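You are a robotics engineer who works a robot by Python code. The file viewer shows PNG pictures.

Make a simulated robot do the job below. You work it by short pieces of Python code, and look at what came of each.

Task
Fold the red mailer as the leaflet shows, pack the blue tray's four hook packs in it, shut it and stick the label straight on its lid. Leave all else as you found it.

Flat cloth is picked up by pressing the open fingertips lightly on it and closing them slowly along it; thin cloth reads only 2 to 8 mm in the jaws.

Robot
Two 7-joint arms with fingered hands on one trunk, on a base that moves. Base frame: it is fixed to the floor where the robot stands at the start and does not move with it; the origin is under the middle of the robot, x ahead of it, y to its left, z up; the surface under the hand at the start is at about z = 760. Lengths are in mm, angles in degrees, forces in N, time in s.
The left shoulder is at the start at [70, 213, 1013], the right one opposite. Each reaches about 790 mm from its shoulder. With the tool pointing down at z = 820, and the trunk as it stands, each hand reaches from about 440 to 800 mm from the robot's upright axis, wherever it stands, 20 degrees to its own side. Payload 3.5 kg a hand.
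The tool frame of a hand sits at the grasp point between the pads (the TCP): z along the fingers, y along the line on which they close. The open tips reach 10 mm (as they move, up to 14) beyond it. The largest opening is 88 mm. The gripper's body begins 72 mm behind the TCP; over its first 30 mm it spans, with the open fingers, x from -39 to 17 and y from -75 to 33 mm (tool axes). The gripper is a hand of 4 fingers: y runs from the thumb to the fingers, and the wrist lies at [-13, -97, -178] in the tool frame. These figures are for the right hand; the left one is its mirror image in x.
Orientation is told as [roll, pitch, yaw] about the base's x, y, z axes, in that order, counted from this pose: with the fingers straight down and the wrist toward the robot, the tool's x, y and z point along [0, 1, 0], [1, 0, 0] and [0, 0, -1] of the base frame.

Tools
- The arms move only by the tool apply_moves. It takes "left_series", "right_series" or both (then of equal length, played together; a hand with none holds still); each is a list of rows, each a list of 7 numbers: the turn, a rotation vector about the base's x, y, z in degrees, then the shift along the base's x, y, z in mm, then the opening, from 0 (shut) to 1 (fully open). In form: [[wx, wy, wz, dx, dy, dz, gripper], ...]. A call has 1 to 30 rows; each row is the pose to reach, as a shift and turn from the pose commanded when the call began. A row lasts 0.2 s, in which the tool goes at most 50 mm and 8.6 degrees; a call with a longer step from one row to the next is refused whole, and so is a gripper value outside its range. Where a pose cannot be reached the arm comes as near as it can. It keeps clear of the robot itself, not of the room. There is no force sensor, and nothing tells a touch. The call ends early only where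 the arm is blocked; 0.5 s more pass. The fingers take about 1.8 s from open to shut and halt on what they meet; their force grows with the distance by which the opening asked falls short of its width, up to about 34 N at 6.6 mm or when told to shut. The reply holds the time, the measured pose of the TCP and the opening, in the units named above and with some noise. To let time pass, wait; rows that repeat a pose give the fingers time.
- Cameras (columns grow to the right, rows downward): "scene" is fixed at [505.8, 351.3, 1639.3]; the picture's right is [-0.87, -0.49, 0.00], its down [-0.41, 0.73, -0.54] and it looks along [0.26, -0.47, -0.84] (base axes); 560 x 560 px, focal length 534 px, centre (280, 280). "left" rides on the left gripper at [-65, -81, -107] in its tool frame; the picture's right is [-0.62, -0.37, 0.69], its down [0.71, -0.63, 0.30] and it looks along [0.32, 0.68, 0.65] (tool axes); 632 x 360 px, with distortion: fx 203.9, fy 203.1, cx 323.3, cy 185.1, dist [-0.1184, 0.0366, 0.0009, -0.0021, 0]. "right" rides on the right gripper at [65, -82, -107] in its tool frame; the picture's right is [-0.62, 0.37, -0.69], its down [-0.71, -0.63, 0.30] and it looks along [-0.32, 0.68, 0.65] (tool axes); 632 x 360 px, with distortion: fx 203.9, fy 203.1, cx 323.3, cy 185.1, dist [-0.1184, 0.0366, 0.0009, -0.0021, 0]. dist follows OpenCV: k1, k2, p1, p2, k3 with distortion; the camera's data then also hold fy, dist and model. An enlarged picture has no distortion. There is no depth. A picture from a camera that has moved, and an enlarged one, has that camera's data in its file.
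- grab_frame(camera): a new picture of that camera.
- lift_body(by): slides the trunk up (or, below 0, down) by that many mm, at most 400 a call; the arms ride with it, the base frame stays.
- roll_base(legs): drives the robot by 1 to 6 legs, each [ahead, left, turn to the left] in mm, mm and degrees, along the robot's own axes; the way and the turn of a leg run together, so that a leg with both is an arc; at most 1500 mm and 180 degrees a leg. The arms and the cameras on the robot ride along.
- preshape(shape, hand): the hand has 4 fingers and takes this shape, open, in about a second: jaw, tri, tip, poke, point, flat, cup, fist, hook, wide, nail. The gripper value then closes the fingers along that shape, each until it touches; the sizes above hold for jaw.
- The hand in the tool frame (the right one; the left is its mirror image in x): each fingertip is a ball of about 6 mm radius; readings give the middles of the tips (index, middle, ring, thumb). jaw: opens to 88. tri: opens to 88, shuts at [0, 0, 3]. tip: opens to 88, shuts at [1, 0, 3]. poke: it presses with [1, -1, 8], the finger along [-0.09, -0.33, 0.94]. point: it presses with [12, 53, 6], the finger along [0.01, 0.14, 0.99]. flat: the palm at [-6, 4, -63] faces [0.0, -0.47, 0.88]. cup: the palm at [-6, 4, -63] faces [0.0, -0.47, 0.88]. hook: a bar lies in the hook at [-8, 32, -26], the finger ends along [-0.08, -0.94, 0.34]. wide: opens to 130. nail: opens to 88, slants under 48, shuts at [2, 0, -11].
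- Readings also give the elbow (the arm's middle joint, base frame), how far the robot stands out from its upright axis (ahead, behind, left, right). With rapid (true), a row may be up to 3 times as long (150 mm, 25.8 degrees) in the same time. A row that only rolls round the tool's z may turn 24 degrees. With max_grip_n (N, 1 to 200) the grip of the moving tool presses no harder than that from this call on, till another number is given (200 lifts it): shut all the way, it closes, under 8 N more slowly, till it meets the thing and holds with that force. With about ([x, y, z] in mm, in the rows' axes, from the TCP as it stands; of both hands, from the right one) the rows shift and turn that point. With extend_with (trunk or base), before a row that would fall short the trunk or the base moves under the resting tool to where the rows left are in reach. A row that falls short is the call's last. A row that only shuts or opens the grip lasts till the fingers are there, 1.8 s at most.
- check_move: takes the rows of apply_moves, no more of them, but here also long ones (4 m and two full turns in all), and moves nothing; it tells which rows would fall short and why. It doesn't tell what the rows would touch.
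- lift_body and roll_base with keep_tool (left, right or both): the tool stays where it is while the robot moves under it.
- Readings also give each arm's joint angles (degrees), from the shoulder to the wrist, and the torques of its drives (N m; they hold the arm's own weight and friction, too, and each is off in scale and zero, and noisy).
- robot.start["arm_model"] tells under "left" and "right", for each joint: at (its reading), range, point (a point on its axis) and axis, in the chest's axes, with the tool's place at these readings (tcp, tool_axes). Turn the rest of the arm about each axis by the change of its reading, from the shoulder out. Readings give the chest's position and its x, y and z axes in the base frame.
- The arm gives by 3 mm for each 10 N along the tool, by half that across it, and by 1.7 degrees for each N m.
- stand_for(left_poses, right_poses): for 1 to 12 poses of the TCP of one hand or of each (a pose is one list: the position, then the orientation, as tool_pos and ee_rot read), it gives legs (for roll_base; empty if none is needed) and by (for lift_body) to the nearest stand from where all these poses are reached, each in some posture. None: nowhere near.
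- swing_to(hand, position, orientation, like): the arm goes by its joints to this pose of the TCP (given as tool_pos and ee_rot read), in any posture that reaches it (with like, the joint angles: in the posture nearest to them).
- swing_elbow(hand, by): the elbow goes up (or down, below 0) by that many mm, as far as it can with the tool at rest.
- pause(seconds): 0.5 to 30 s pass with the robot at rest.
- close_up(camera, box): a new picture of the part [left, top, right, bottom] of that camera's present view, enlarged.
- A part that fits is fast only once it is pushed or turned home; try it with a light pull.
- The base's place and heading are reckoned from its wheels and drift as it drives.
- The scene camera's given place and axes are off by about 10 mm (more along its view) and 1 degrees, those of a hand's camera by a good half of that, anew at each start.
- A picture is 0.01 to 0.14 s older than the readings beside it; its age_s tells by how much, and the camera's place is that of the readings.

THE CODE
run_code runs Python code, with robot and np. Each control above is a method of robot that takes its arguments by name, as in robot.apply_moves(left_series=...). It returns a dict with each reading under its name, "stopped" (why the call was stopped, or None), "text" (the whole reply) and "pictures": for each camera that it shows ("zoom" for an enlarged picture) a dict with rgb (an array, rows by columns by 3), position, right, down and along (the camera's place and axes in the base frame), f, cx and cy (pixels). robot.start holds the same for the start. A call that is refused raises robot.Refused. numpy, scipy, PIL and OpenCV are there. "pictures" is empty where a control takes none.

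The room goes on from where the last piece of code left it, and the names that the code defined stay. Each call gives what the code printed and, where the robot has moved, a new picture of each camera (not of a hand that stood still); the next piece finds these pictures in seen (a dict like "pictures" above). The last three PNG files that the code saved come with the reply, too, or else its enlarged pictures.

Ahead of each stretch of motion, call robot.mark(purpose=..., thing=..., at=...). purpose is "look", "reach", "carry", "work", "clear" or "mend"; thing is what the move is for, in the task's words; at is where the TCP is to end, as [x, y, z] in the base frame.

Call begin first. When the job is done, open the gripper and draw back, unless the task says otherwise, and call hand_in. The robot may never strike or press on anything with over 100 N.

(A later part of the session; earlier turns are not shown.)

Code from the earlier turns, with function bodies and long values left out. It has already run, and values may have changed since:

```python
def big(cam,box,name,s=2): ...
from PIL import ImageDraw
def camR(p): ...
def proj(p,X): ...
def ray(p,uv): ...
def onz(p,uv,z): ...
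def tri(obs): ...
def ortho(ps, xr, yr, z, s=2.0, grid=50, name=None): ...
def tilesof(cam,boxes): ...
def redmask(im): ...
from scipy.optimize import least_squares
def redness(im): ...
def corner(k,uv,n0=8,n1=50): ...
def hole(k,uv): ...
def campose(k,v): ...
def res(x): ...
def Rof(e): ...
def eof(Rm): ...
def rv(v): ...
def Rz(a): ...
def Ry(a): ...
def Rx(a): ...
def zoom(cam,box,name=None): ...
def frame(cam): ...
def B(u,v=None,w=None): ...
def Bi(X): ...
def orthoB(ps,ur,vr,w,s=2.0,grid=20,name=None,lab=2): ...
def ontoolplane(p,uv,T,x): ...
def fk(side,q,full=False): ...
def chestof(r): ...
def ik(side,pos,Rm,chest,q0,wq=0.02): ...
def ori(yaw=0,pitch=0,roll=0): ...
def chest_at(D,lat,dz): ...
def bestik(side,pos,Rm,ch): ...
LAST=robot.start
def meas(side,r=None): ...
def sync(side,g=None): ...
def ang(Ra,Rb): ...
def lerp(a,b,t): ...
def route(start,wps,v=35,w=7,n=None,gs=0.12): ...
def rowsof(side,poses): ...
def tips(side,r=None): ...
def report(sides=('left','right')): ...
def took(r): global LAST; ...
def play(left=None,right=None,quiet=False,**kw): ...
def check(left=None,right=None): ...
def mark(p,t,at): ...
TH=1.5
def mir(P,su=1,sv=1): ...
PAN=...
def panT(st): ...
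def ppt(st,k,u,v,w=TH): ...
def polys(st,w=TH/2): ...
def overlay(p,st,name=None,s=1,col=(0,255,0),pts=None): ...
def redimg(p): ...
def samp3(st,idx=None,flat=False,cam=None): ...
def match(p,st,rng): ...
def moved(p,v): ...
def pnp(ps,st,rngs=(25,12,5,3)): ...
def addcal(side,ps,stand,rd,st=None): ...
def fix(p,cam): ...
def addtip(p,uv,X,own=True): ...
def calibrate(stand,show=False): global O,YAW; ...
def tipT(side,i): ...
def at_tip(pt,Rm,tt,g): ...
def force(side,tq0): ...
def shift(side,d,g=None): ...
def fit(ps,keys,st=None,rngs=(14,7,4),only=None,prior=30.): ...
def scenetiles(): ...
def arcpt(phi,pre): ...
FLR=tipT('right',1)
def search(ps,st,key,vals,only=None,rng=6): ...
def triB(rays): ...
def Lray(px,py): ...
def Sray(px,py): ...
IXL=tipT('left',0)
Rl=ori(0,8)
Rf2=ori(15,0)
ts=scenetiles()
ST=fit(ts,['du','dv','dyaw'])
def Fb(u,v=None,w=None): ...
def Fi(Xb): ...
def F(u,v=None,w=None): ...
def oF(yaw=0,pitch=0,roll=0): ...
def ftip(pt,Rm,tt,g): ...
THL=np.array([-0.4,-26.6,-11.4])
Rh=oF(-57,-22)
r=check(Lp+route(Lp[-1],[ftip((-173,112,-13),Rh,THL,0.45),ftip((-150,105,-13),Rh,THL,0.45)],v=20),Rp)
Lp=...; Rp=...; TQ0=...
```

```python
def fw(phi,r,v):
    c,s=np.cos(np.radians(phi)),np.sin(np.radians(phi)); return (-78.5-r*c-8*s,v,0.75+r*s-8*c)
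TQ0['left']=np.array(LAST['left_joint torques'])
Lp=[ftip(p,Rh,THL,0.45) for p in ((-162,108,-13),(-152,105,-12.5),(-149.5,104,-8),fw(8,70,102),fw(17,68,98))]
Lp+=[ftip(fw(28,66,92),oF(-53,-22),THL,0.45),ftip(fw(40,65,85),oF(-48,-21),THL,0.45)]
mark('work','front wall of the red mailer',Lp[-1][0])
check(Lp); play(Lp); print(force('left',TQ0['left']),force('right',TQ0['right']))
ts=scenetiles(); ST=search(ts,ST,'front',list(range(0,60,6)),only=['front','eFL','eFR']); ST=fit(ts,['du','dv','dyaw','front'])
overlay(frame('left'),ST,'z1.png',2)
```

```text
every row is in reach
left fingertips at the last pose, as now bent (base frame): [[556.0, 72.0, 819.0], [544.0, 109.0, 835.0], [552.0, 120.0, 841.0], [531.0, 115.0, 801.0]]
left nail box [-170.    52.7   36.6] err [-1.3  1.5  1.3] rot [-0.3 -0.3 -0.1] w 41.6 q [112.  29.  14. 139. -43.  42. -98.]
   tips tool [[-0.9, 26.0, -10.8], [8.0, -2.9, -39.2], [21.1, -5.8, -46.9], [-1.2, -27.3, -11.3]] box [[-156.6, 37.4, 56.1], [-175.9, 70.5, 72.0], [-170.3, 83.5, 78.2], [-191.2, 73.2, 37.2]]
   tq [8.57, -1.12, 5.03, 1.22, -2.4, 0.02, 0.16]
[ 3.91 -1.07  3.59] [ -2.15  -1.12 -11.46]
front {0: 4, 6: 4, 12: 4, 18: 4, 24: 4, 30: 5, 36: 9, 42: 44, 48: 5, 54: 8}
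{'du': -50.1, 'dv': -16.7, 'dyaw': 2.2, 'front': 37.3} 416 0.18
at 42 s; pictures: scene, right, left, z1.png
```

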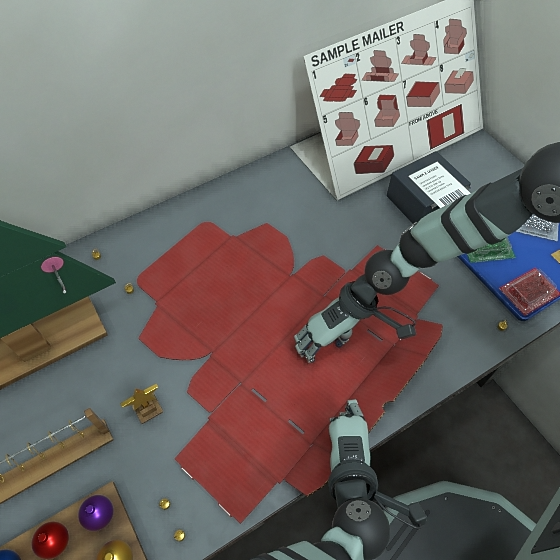

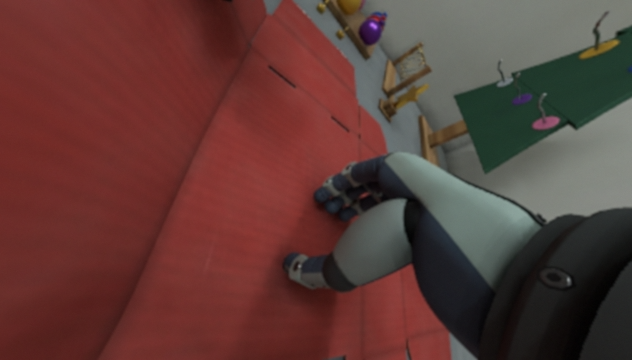

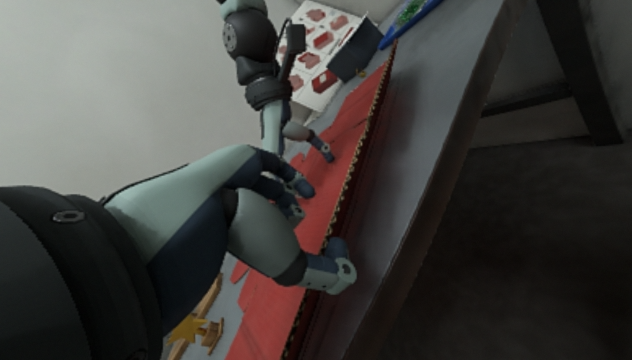

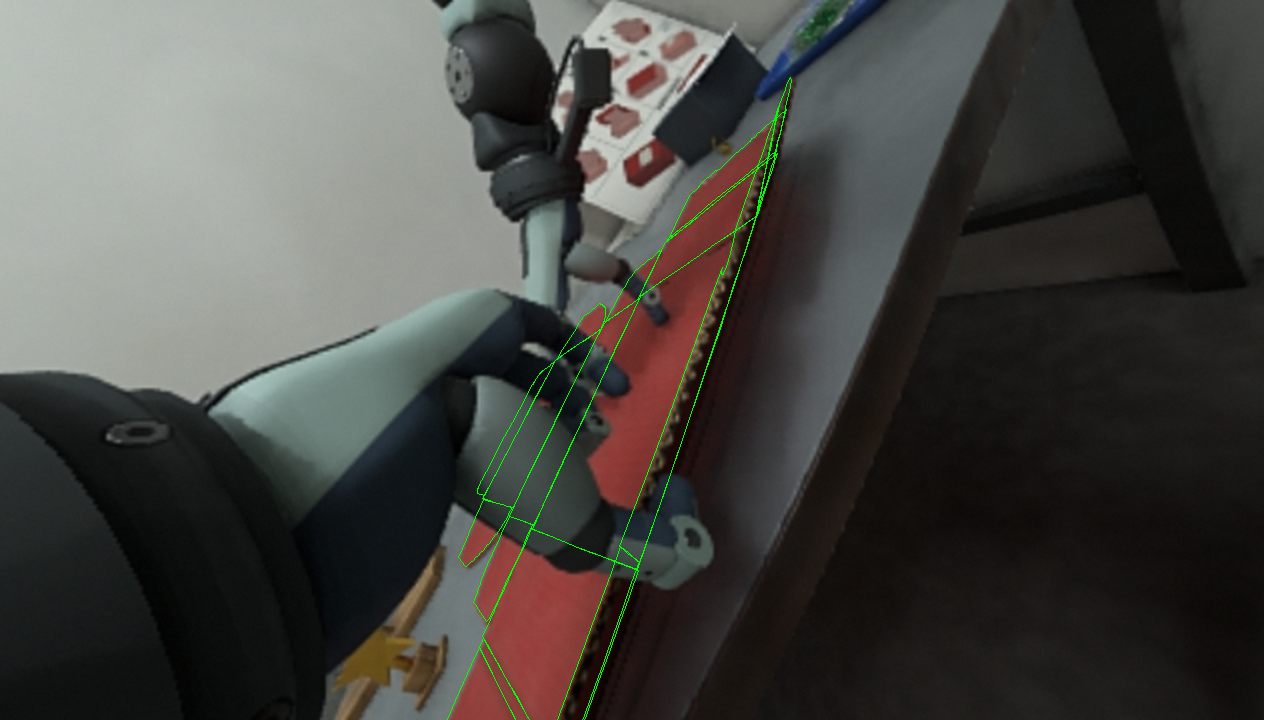

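```python
Lp=route('left',[ftip(fw(24,68,88),oF(-46,-21),THL,0.45),ftip(fw(17,68,70),oF(-42,-20),THL,0.45),ftip(fw(17,68,38),oF(-35,-18),THL,0.45)],v=16)
check(Lp); play(Lp); print(force('left',TQ0['left']),force('right',TQ0['right']))
ts=scenetiles(); ST=search(ts,ST,'front',list(range(0,45,4)),only=['front','eFL','eFR']); ST=fit(ts,['du','dv','dyaw','front'])
overlay(frame('left'),ST,'z1.png',2,pts=tips('left'))
```

```text
every row is in reach
left fingertips at the last pose, as now bent (base frame): [[545.0, 26.0, 793.0], [526.0, 58.0, 811.0], [531.0, 71.0, 817.0], [510.0, 62.0, 777.0]]
left nail box [-176.2   -0.7   12.7] err [-3.3 -1.2  2.3] rot [-0.2 -0.2  0.3] w 41.2 q [103.  18.  40. 136.   1.  69. -54.]
   tips tool [[-0.9, 26.0, -10.8], [8.0, -2.9, -39.2], [21.1, -5.8, -46.9], [-6.2, -27.4, -11.8]] box [[-158.8, -12.9, 31.1], [-184.6, 14.2, 49.0], [-181.9, 28.0, 55.4], [-204.6, 10.0, 15.3]]
   tq [7.77, -0.3, 4.83, 1.41, -1.03, 0.33, 0.07]
[1.7  1.99 3.02] [ -2.24  -1.81 -12.38]
front {0: 10, 4: 12, 8: 11, 12: 43, 16: 45, 20: 44, 24: 27, 28: 13, 32: 9, 36: 10, 40: 10, 44: 10}
{'du': -50.3, 'dv': -17.1, 'dyaw': 2.2, 'front': 18.2} 385 0.18
at 45 s; pictures: scene, right, left, z1.png
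```

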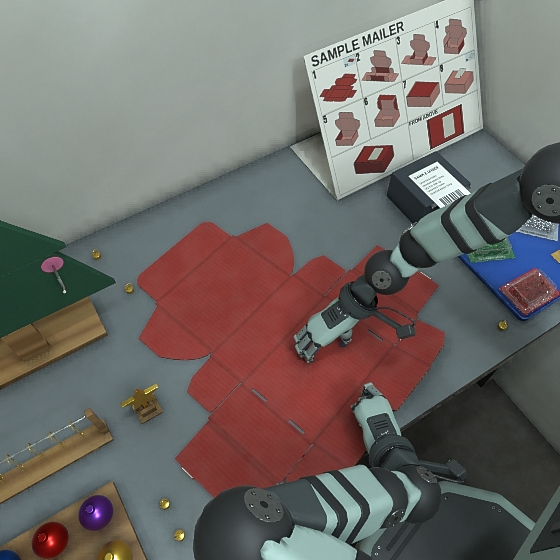

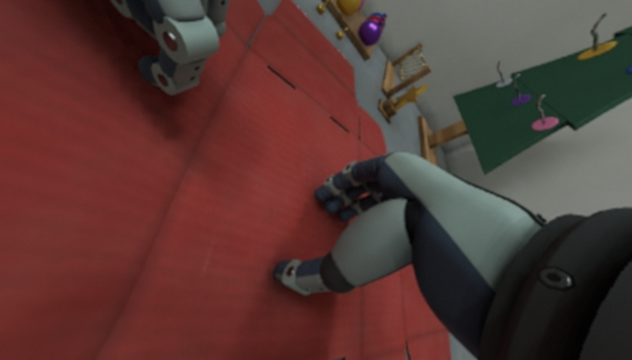

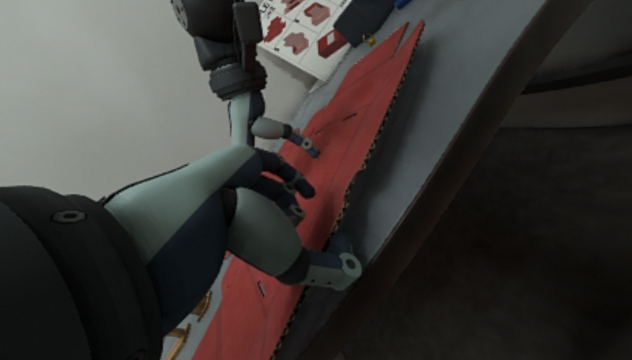

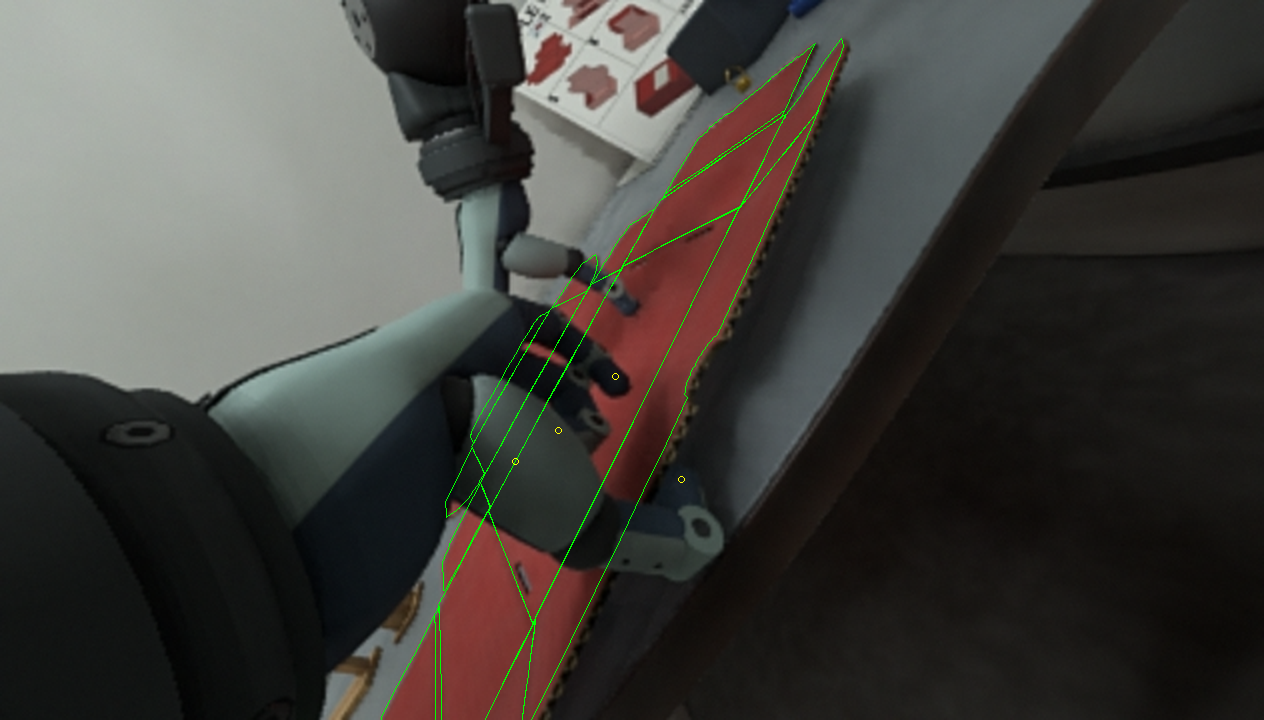

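```python
seq=[(24,74,39,-34,-18),(36,73,41,-30,-17),(50,71,44,-25,-16),(64,68,47,-20,-14),(78,66,50,-15,-12),(92,65,50,-12,-10),(105,65,50,-10,-9),(115,65,50,-10,-8),(121,65,50,-10,-8)]
Lp=[ftip(fw(ph,r_,v_),oF(yw,pt),THL,0.45) for ph,r_,v_,yw,pt in seq]
mark('work','front wall of the red mailer',Lp[-1][0])
r=check(Lp)
if 'short' not in r['text']:
    play(Lp,route('right',[shift('right',(0,0,-2))],n=1)); print(force('left',TQ0['left']),force('right',TQ0['right']))
    ts=scenetiles(); ST=search(ts,ST,'front',list(range(90,135,4)),only=['front','eFL','eFR']); ST=fit(ts,['du','dv','dyaw','front'])
    overlay(frame('left'),ST,'z1.png',2,pts=tips('left')); overlay(frame('scene'),ST,'z2.png',2)
```

```text
every row is in reach
left fingertips at the last pose, as now bent (base frame): [[653.0, 37.0, 832.0], [626.0, 57.0, 855.0], [626.0, 71.0, 863.0], [602.0, 52.0, 825.0]]
left nail box [-79.9  26.6  54.6] err [-3.6 -0.9  1.6] rot [-0.2 -0.1  0. ] w 39.9 q [119.   5.  51. 120.  55.  35.  13.]
   tips tool [[-0.9, 26.0, -10.8], [8.0, -2.9, -39.2], [21.1, -5.8, -46.9], [-3.9, -26.1, -11.2]] box [[-56.0, 22.5, 69.0], [-87.1, 35.8, 93.0], [-89.2, 49.3, 100.1], [-107.6, 26.5, 62.0]]
   tq [8.71, 1.99, 3.57, -1.57, 0.51, 0.74, 0.04]
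right jaw box [-42.9 -42.1  10.6] err [0.8 1.6 9.1] rot [ 0.3 -0.6 -0. ] w 55.1 q [119.   2.  10.  96. -24.  -6. -59.]
   tips tool [[4.6, 31.7, 2.9], [-8.8, 32.5, 4.5], [-22.7, 32.4, -0.3], [-0.1, -34.6, 2.7]] box [[-34.7, -11.1, 8.0], [-22.0, -15.6, 6.5], [-9.3, -21.2, 11.3], [-56.4, -73.9, 7.6]]
   tq [7.72, -1.16, -0.89, 0.52, 1.47, -0.75, -0.03]
[5.29 4.53 6.33] [ -1.46  -1.55 -14.95]
front {90: 44, 94: 42, 98: 38, 102: 34, 106: 34, 110: 34, 114: 33, 118: 34, 122: 34, 126: 33, 130: 35, 134: 41}
{'du': -48.5, 'dv': -16.2, 'dyaw': 1.3, 'front': 87.4} 385 0.26
at 48 s; pictures: scene, left, z1.png, z2.png
```

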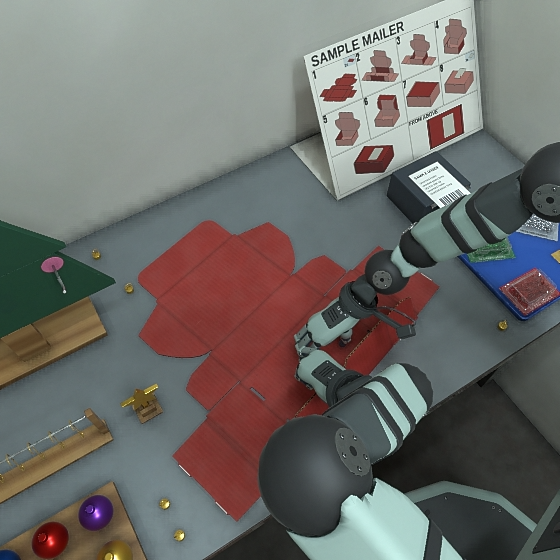

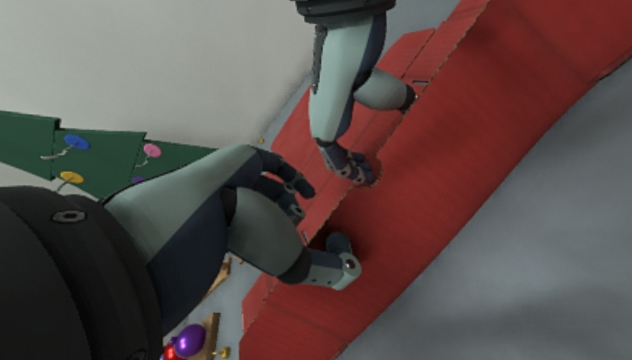

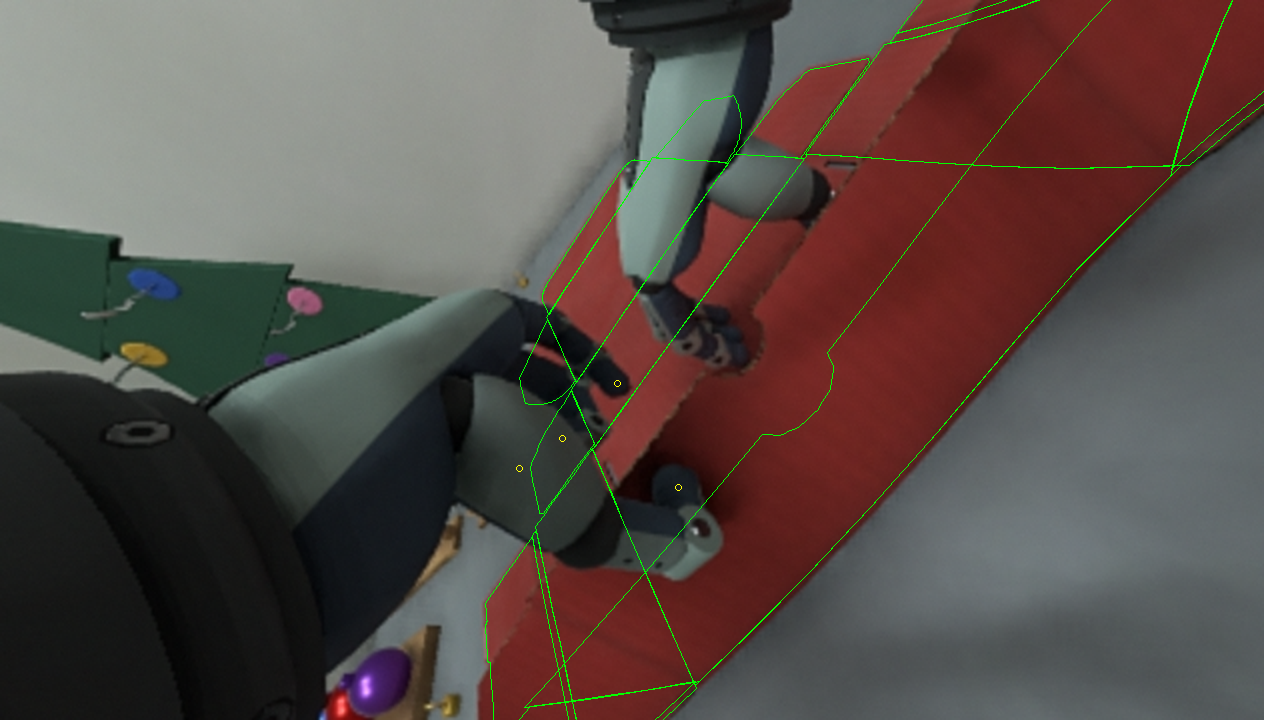

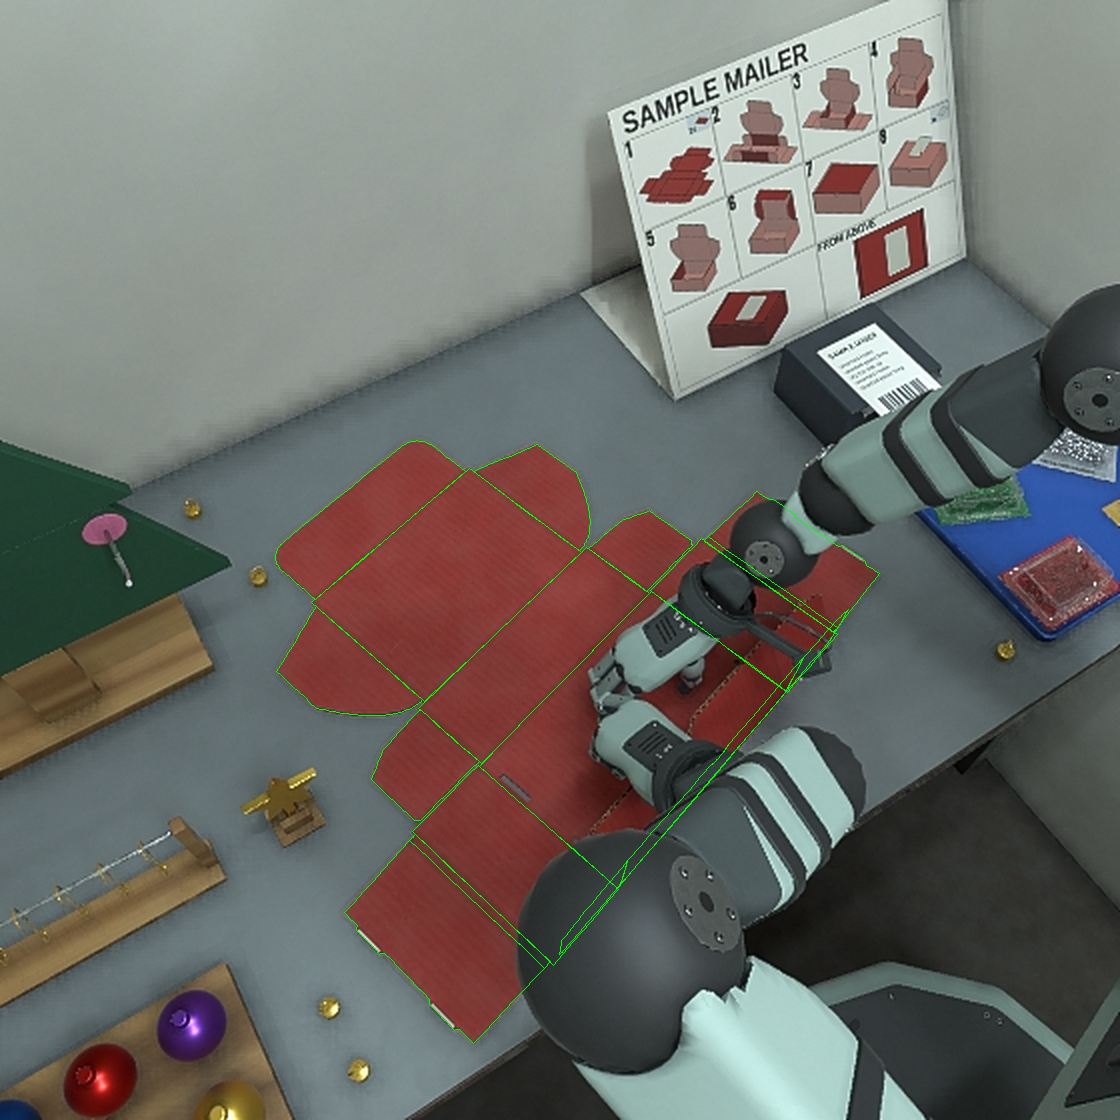

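```python
def fitpts(obs,keys,st=None):
    st=dict(st or ST)
    def f(x):
        s=dict(st); s.update(zip(keys,x))
        return np.concatenate([proj(p,B(ppt(s,k,*q)))-np.array(uv) for p,k,q,uv in obs])
    s=least_squares(f,[st[k] for k in keys]); st.update(zip(keys,map(float,s.x)))
    print({k:round(st[k],1) for k in keys},np.round(s.fun,1)); return st
pl=frame('left')
ST=fitpts([(pl,'front',(-156.6,11,0.7),(350,188)),(pl,'front',(-156.6,-11,0.7),(376,156))],['front'])
TQF=np.array(LAST['left_joint torques'])
seq=[(108,65,50,-10,-8),(94,65,50,-10,-8),(80,65,50,-10,-8),(68,65,50,-10,-8)]
play([ftip(fw(ph,r_,v_),oF(yw,pt),THL,0.45) for ph,r_,v_,yw,pt in seq]); print(force('left',TQF))
ts=scenetiles(); ST=fit(ts,['du','dv','dyaw'],only=['back','lid','tuck','wingL','wingR','inL','inR','eBL','eBR','floor'])
pl=zoom('left',[270,100,480,320]); overlay(pl,dict(ST,front=80),'z1.png',2,pts=tips('left'))
```

```text
{'front': 112.8} [ 2.9 -1.8  0.2 -0.8]
left nail box [-135.5   28.6   51.9] err [-3.3  1.1  1.5] rot [-0.3 -0.1 -0.1] w 39.8 q [120.  -1.  53. 131.  65.  39.  32.]
   tips tool [[-0.9, 26.0, -10.8], [8.0, -2.9, -39.2], [21.1, -5.8, -46.9], [-0.9, -25.6, -12.2]] box [[-111.7, 24.0, 66.3], [-142.5, 38.0, 90.3], [-144.4, 51.5, 97.4], [-162.4, 31.9, 60.4]]
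   tq [7.52, 1.87, 3.72, -0.67, 0.4, 0.25, 0.08]
[-2.71  0.97 -0.09]
{'du': -48.5, 'dv': -16.2, 'dyaw': 1.3} 321 0.2
at 49 s; pictures: scene, right, left, z1.png
```

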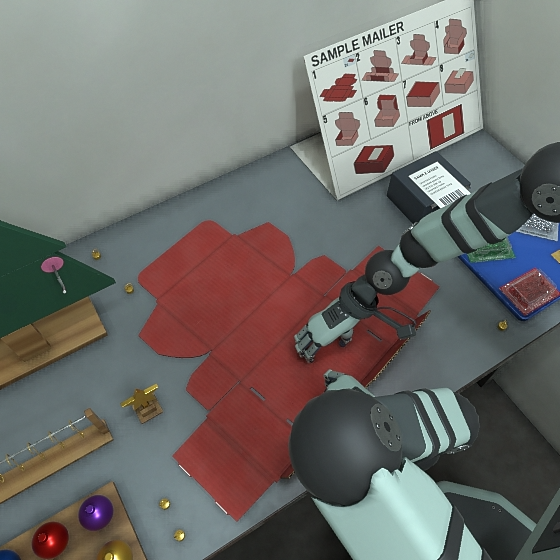

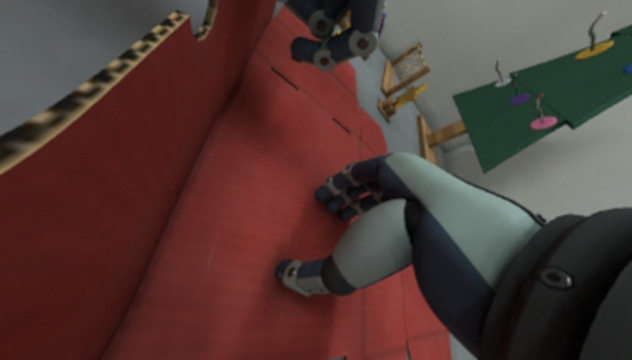

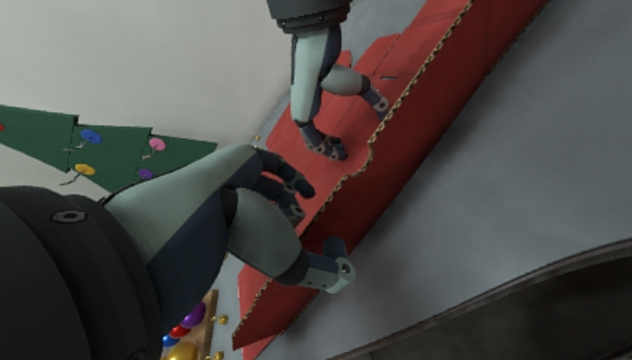

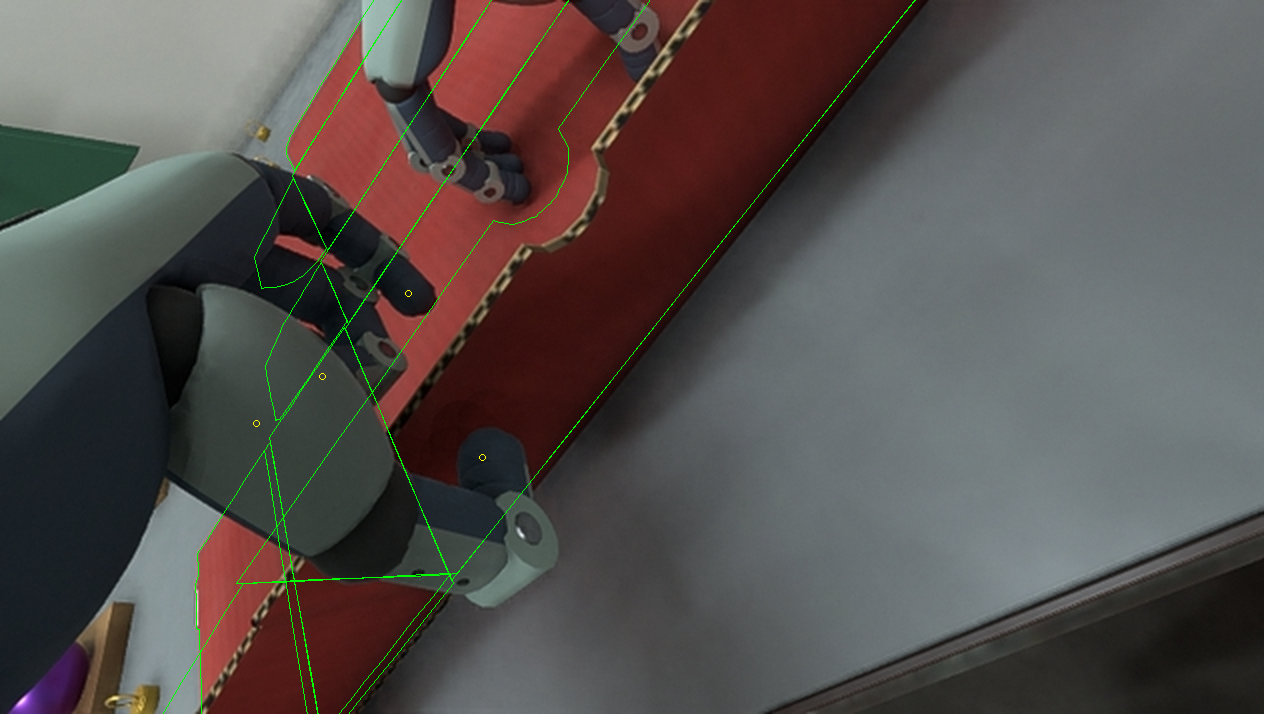

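```python
ST=fitpts([(pl,'front',(-156.6,11,0.7),(525/2,248/2)),(pl,'front',(-156.6,-11,0.7),(597/2,150/2))],['front'])
pr=frame('right')
fitpts([(pr,'front',(-156.6,-11,0.7),(182,13))],['front'])
ps=zoom('scene',[350,290,450,390]); overlay(ps,ST,'z1.png',2)
p=zoom('left',[300,210,380,270]); overlay(p,ST,'z2.png',2,pts=tips('left'))
overlay(pr,ST,'z3.png',2)
print(Fi(Bi(tips('left'))))
```

```text
{'front': 72.1} [ 0.4 -0.3 -0.3  0.2]
{'front': 72.3} [-0.6  1.2]
[[ -62.29   41.63   66.27]
 [ -92.82   56.23   90.26]
 [ -94.41   69.86   97.41]
 [-112.79   50.59   60.38]]
at 49 s; pictures: z1.png, z2.png, z3.png
```

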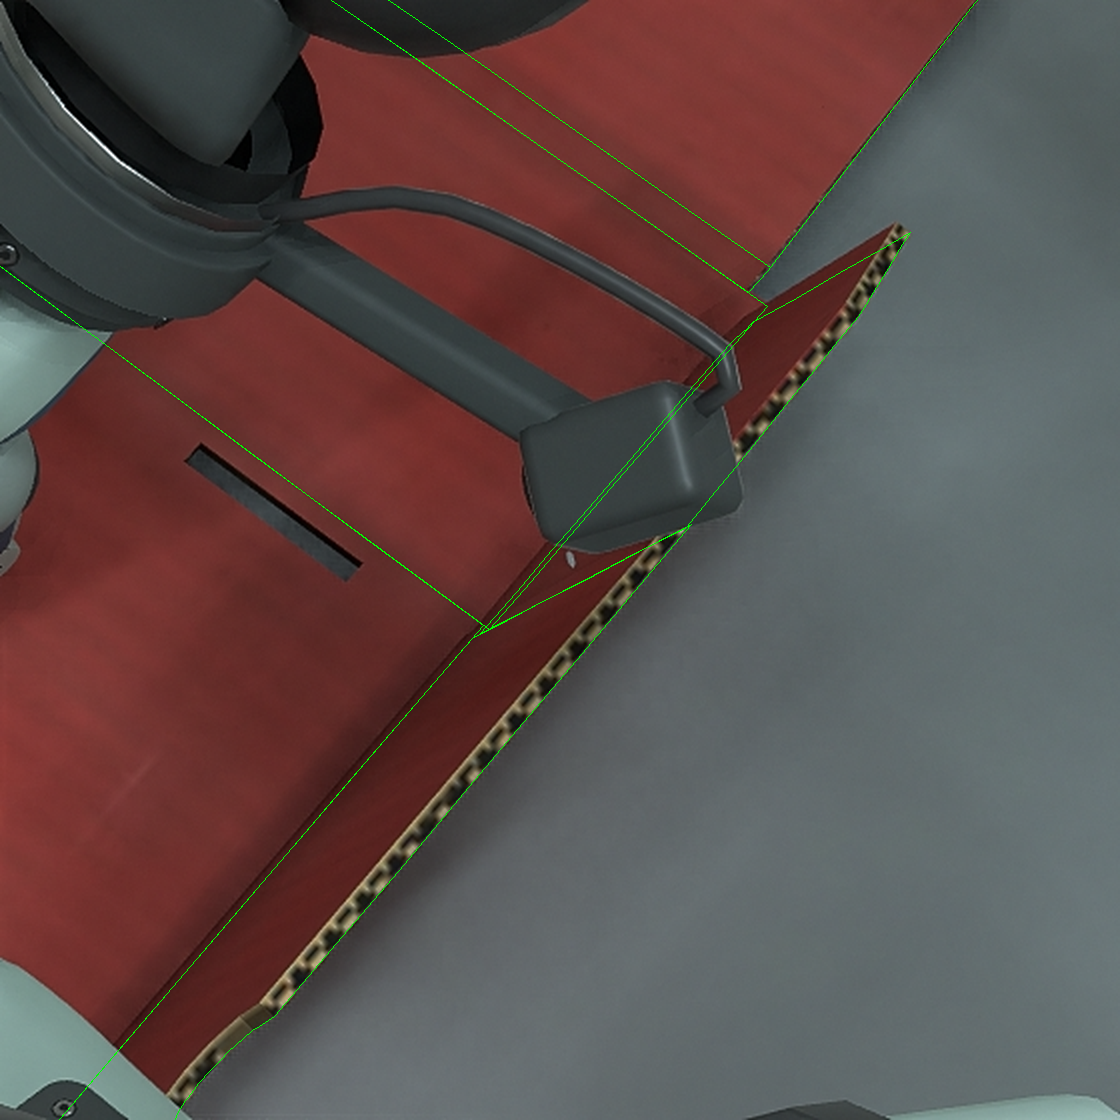

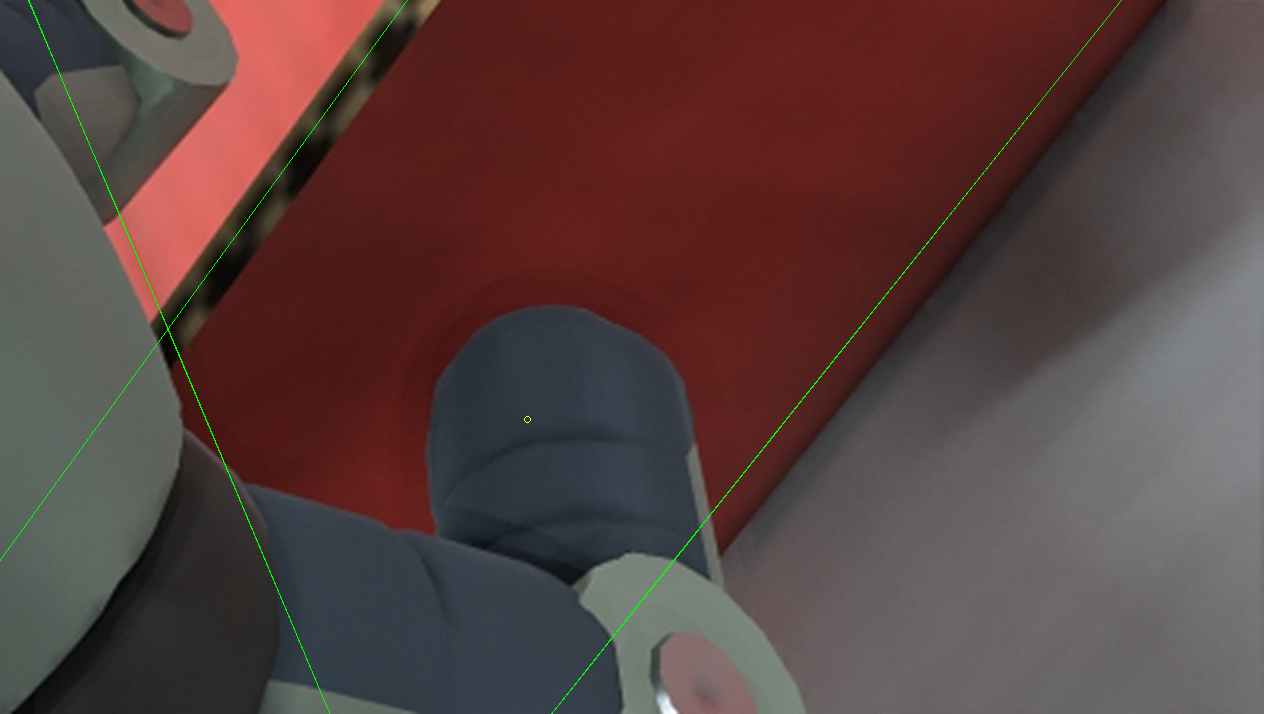

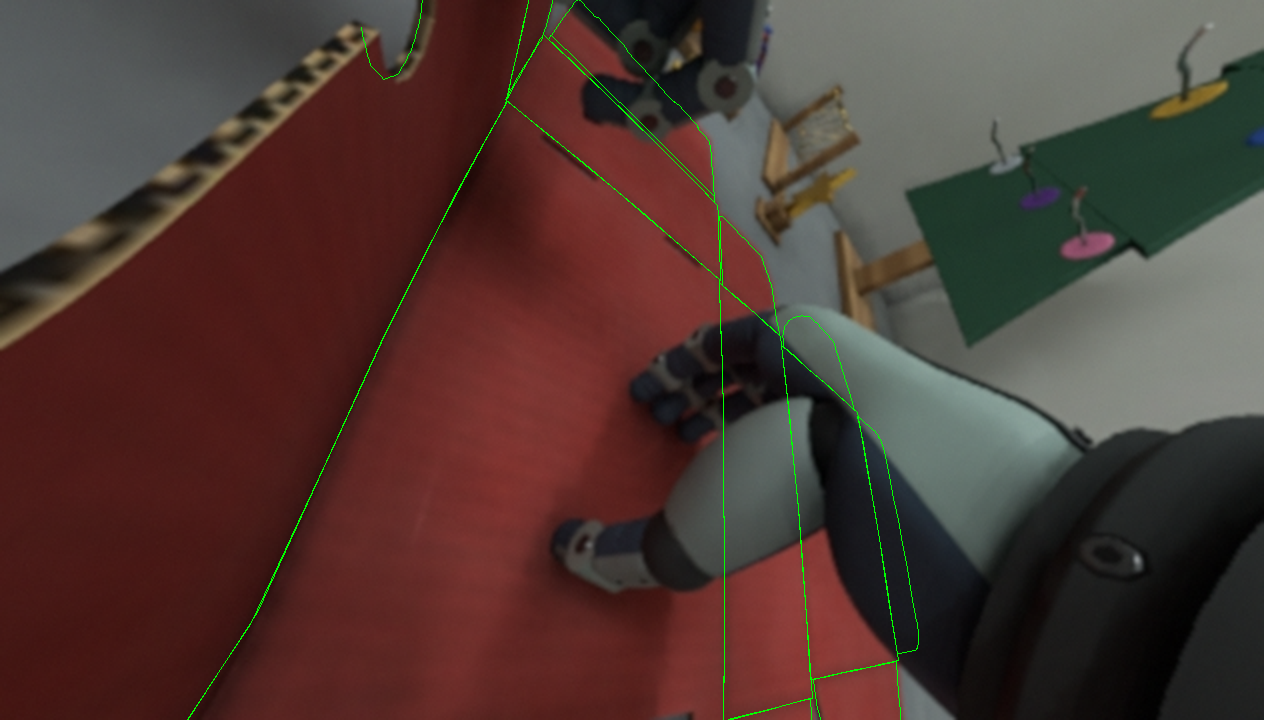

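```python
from scipy.optimize import brentq
MCP=np.array([[7,23,-66],[-10,26,-69],[-28,22,-70.]]); FLEN=np.array([[37,21,14],[42,24,15],[39,22,14.]])
CMC=np.array([3,-26,-79.]); TLEN=np.array([40,27,19.5])
def chain(base,tip,L,bulge,coup=(1,0.75)):
    d=np.linalg.norm(tip-base); e=(tip-base)/d; b=bulge-(bulge@e)*e; b/=np.linalg.norm(b)
    def pts(t):
        a=np.cumsum([0,-t*coup[0],-t*coup[1]]); return np.r_[[[0,0]],np.cumsum(L[:,None]*np.c_[np.cos(a),np.sin(a)],0)]
    g=lambda t:np.linalg.norm(pts(t)[-1])-d
    t=0 if g(0)<=0 else (brentq(g,0,1.9) if g(1.9)<0 else 1.9)
    P=pts(t); a=-np.arctan2(P[-1,1],P[-1,0]); P=P@np.array([[np.cos(a),np.sin(a)],[-np.sin(a),np.cos(a)]]); P*=d/np.linalg.norm(P[-1])
    return base+P[:,:1]*e+P[:,1:]*b
def shapetips(shape,g):
    if shape=='jaw': return np.array([[5,6+43*g,3],[-9,6+44*g,3.3],[-23,6+44*g,0],[0,-7-43*g,3-2*g*g]],float)
    if shape=='nail':
        z=-10.5 if g<0.55 else -10.5+(g-0.55)/0.45*11.3
        return np.array([[0.5,6.5+43*g,z],[-8,-3,-39],[-21,-6,-47],[0.5,-7-43*g,z-0.5]],float)
    if shape=='flat': return np.array([[8.3,76.4,-15.5],[-8.9,85.6,-12.1],[-27.2,79,-16.1],[40.5,43,-36]])
_HS={}
def handspheres(side,shape,g,tp=None):
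    key=(side,shape,round(g,2))
    if tp is None and key in _HS: return _HS[key]
    T=shapetips(shape,g) if tp is None else np.array(tp,float)*([-1,1,1] if side=='left' else 1)
    S=[];N=[]
    def cap(a,b,r0,r1,name,n=3):
        for t in np.linspace(0,1,n+1)[1:]: S.append(np.r_[a+(b-a)*t,r0+(r1-r0)*t]); N.append(name)
    for i in range(3):
        e=T[i]-MCP[i]; P=chain(MCP[i],T[i],FLEN[i],np.array([0,e[2],-e[1]]))
        S.append(np.r_[P[0],10]); N.append('mcp'); cap(P[0],P[1],9,8.5,'prox%d'%i,4); cap(P[1],P[2],8,7.2,'mid%d'%i); cap(P[2],P[3],6.8,6.2,'tip%d'%i,2)
    if shape in('flat','hook','cup'): P=chain(np.array([12,-24,-80.]),T[3],TLEN,np.array([1.,-0.3,0]))
    else:
        e=T[3]-CMC; P=chain(CMC,T[3],TLEN,np.array([0,-e[2],e[1]]),(0.15,1.0) if shape=='nail' else (0.6,1.0))
    S.append(np.r_[P[0],14]); N.append('tmeta'); cap(P[0],P[1],17,11,'tmeta'); cap(P[1],P[2],9,9,'tprox'); cap(P[2],P[3],7.5,7,'tip3',2)
    for x in (3,-11,-25):
        for t in np.linspace(0,1,6): S.append(np.r_[x,-42+57*t,-110+37*t,18-5*t]); N.append('palm')
    ax=np.array([0,0.605,0.796]); W=np.array([-13,-97,-178.]); e2=np.array([0,0.796,-0.605])
    for t in (62,40):
        for a in np.arange(0,360,36): S.append(np.r_[W+t*ax+22*(np.cos(np.radians(a))*np.array([1,0,0])+np.sin(np.radians(a))*e2),13]); N.append('ring')
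    S.append(np.r_[W,38]); N.append('wrist')
    S.append(np.r_[68,-89,-114,19]); N.append('cam'); cap(W+50*ax+np.array([30,0,0]),np.array([62,-86,-116.]),8,8,'cam')
    S=np.array(S)
    if side=='left': S[:,0]*=-1
    if tp is None: _HS[key]=(S,N)
    return S,N
def handB(side,pose,shape,tp=None):
    S,N=handspheres(side,shape,pose[2],tp); return Bi(pose[0]+S[:,:3]@pose[1].T),S[:,3],N
def poly_d(P2,q):
    a=P2;b=np.roll(P2,-1,0); ab=b-a; aq=q[:,None]-a[None]
    t=np.clip((aq*ab).sum(-1)/(ab*ab).sum(-1).clip(1e-9),0,1); d=np.linalg.norm(aq-t[...,None]*ab,axis=-1).min(1)
    y=q[:,1:2]; c=((a[:,1]>y)!=(b[:,1]>y))&(q[:,0:1]<(ab[:,0]*(y-a[:,1])/np.where(ab[:,1]==0,1e-9,ab[:,1])+a[:,0]))
    return np.where(c.sum(1)%2==1,0,d)
OBST={'star':[(106,241,55,40),(106,241,85,18)],'bell1':[(-28,319,8,10)],'bell2':[(-77,333,8,10)],'cap1':[(-15,-333,12,14)],'cap2':[(-247,-303,12,14)],'cap3':[(318,115,12,14)]}
def panel_d(X,r,st,keys=None):
    T=panT(st); out={}
    for k in keys or PAN:
        R_,t=T[k]; q=(X-t)@R_; out[k]=np.hypot(poly_d(np.array(PAN[k][3],float),q[:,:2]),q[:,2]-TH/2)-TH/2-r
    return out
def clear(side,pose,shape,st,other=None,lim=12,tp=None,show=True):
    X,r,N=handB(side,pose,shape,tp); D=panel_d(X,r,st)
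    D['table']=np.where(X[:,0]>-218+0.268*X[:,1]-r,X[:,2]-r,99)
    for k,v in OBST.items():
        v=np.array(v,float); D[k]=(np.linalg.norm(X[:,None]-v[None,:,:3],axis=-1)-v[:,3]).min(1)-r
    if other is not None:
        X2,r2,_=handB('left' if side=='right' else 'right',other[0],other[1]); D['other']=(np.linalg.norm(X[:,None]-X2[None],axis=-1)-r2).min(1)-r
    out=[]
    for k,d in D.items():
        best={}
        for n,x in zip(N,d):
            if x<lim: best[n]=min(best.get(n,99),x)
        if best: out.append(k+':'+','.join('%s %.0f'%(n,x) for n,x in sorted(best.items(),key=lambda z:z[1])[:4]))
    if show: print('   ',side,' | '.join(out))
    return D
def drawhand(im,p,side,pose,shape,s=1,tp=None,col=(255,255,0)):
    X,r,N=handB(side,pose,shape,tp); d=ImageDraw.Draw(im); Xw=B(X); uv=proj(p,Xw)*s; z=(Xw-p['position'])@p['along']
    for (a,b),rr,zz in zip(uv,r,z):
        if zz>20: q=rr*p['f']/zz*s; d.ellipse([a-q,b-q,a+q,b+q],outline=col)
    return im
p=zoom('left',[230,0,440,200]); im=overlay(p,ST,None,2); drawhand(im,p,'right',meas('right')+(0.6,),'jaw',2).save('z1.png')
p=zoom('scene',[280,240,430,390]); im=overlay(p,ST,None,2); drawhand(im,p,'right',meas('right')+(0.6,),'jaw',2).save('z2.png')
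for a in (120,133,140): print(a); clear('right',meas('right')+(0.6,),'jaw',dict(ST,front=a))
```

```text
120
    right floor:tip3 -0,tip1 0,tip0 0,tip2 4 | table:tip3 1,tip1 2,tip0 2,tip2 5
133
    right floor:tip3 -0,tip1 0,tip0 0,tip2 4 | front:tmeta 1,tprox 9 | table:tip3 1,tip1 2,tip0 2,tip2 5
140
    right floor:tip3 -0,tip1 0,tip0 0,tip2 4 | front:tmeta -7,tprox -0 | table:tip3 1,tip1 2,tip0 2,tip2 5
at 49 s; pictures: z1.png, z2.png
```

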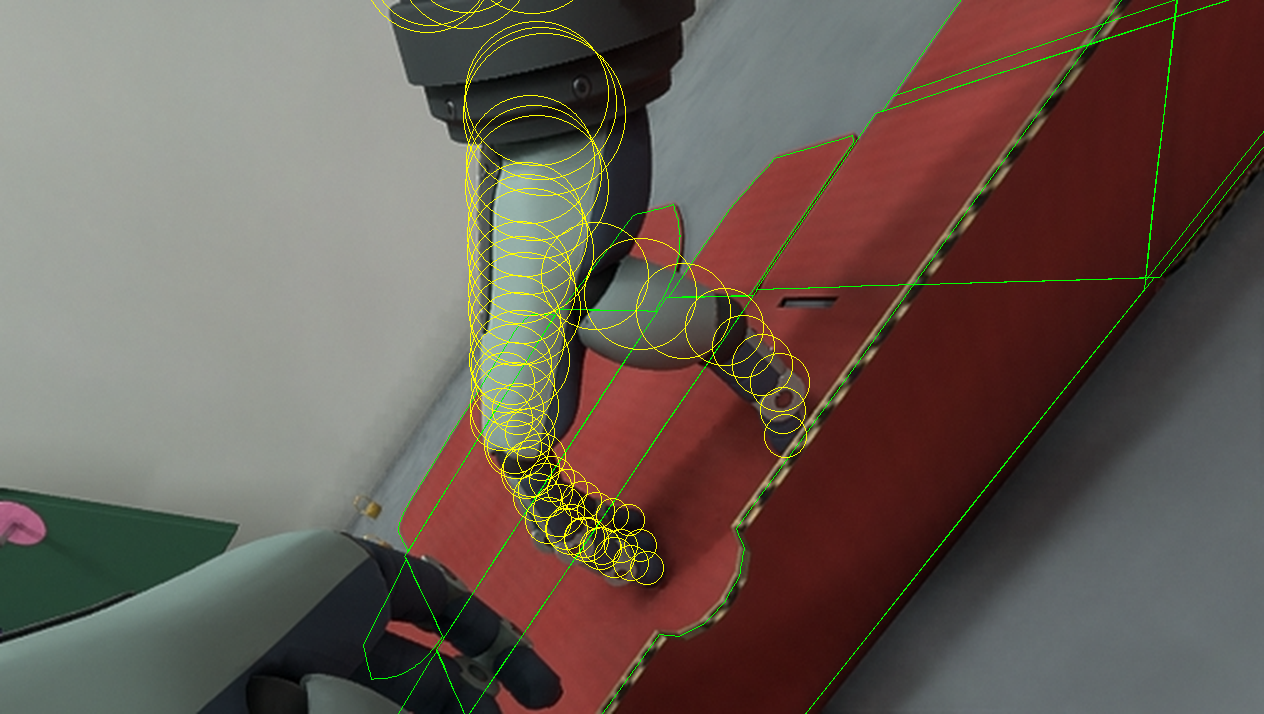

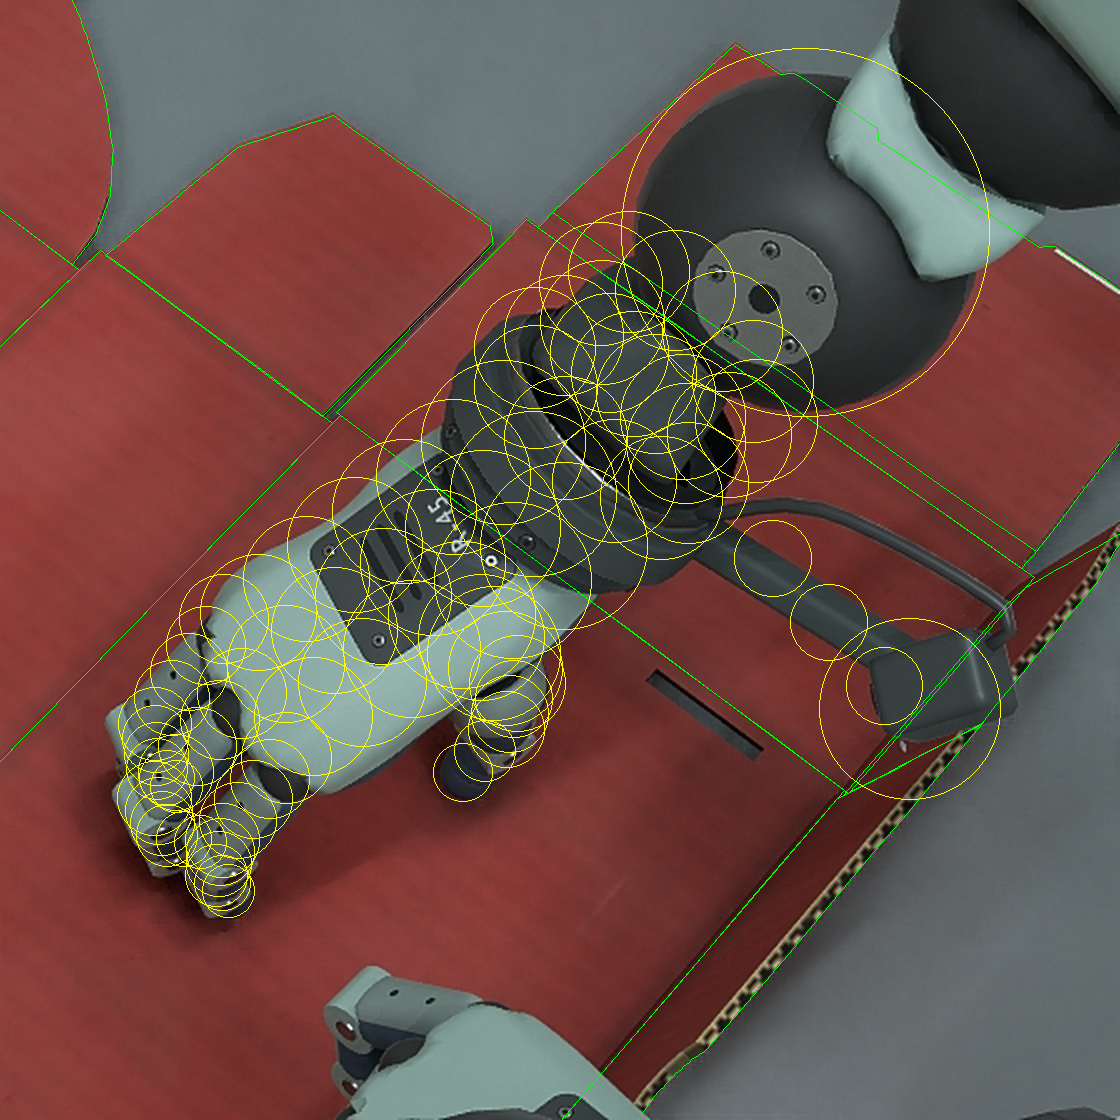

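```python
import inspect
CMC=np.array([3,-20,-75.]); TLEN=np.array([37,26,19.5])
_hs0=handspheres
def handspheres(side,shape,g,tp=None):
    key=(side,shape,round(g,2),'b')
    if tp is None and key in _HS: return _HS[key]
    S,N=_hs0(side,shape,g,shapetips(shape,g)*([-1,1,1] if side=='left' else 1) if tp is None else tp); S=S.copy(); N=list(N)
    m=np.array([n=='ring' for n in N]); S[m,:3]+=12*np.array([0,0.605,0.796])
    ex=np.array([[x,-38,-93,14] for x in (3,-11,-25)],float)
    if side=='left': ex[:,0]*=-1
    S=np.r_[S,ex]; N+=['palm']*3
    if tp is None: _HS[key]=(S,N)
    return S,N
_HS.clear()
seq=[(84,65,52,-10,-8),(100,65,54,-8,-8),(115,65,55,-6,-8),(128,65,55,-5,-8),(137,65,55,-5,-8),(141,65,55,-5,-8)]
Lp=[ftip(fw(ph,r_,v_),oF(yw,pt),THL,0.45) for ph,r_,v_,yw,pt in seq]
Rp=route('right',[shift('right',(13,0,0))],n=2)
clear('left',Lp[-1],'nail',dict(ST,front=141),other=((Rp[-1][0]+[0,0,8],Rp[-1][1],0.6),'jaw'),lim=20); clear('right',(Rp[-1][0]+[0,0,8],Rp[-1][1],0.6),'jaw',dict(ST,front=136),lim=20)
r=check(Lp,Rp)
if 'short' not in r['text']:
    mark('work','front wall of the red mailer',Lp[-1][0])
    play(Lp,Rp); print(force('left',TQF))
    BK=['back','lid','tuck','wingL','wingR','inL','inR','eBL','eBR','floor']
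    ts=scenetiles(); ST=fit(ts,['du','dv','dyaw'],only=BK)
    pl=zoom('left',[270,100,480,320]); overlay(pl,dict(ST,front=134),'z1.png',2,pts=tips('left')); print(Fi(Bi(tips('left'))))
```

```text
left front:tip3 -0,tprox 13,mid1 13,mid2 17
    right floor:tip1 -1,tip3 -1,tip0 -1,tip2 2 | front:tmeta 12,tprox 16 | table:tip1 0,tip3 0,tip0 0,tip2 3
every row is in reach
left fingertips at the last pose, as now bent (base frame): [[677.0, 43.0, 819.0], [648.0, 61.0, 843.0], [648.0, 75.0, 850.0], [627.0, 58.0, 813.0]]
right fingertips at the last pose, as now bent (base frame): [[674.0, -5.0, 761.0], [686.0, -12.0, 761.0], [697.0, -20.0, 764.0], [640.0, -61.0, 762.0]]
left nail box [-58.6  36.2  44.2] err [-3.8 -0.5  3.9] rot [0.  0.1 0. ] w 39.9 q [117.   4.  49. 115.  54.  34.  13.]
   tips tool [[-0.9, 26.0, -10.8], [8.0, -2.9, -39.2], [21.1, -5.8, -46.9], [-0.1, -27.2, -12.4]] box [[-34.4, 33.8, 58.5], [-66.3, 44.7, 82.6], [-69.4, 58.0, 89.9], [-87.2, 37.9, 52.7]]
   tq [8.31, 1.54, 3.37, -1.19, 0.24, 0.57, 0.08]
right jaw box [-34.4 -45.3   9.2] err [-3.7 -1.7  7.7] rot [ 0.1 -0.4 -0. ] w 53.2 q [118.   2.  10.  93. -24.  -8. -58.]
   tips tool [[4.6, 31.7, 2.9], [-9.4, 30.8, 2.7], [-22.7, 32.4, -0.3], [1.1, -33.9, 2.5]] box [[-26.2, -14.3, 6.4], [-13.7, -20.6, 6.7], [-0.8, -24.4, 9.7], [-48.8, -76.0, 6.6]]
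   tq [8.87, -0.21, -0.38, -1.47, 1.25, 0.43, -0.22]
[-0.02 -0.87 -1.79]
{'du': -44.5, 'dv': -16.3, 'dyaw': 0.5} 291 0.21
[[ 10.48  49.95  58.48]
 [-21.31  61.2   82.64]
 [-24.27  74.55  89.86]
 [-42.23  54.61  52.75]]
at 51 s; pictures: scene, right, left, z1.png
```

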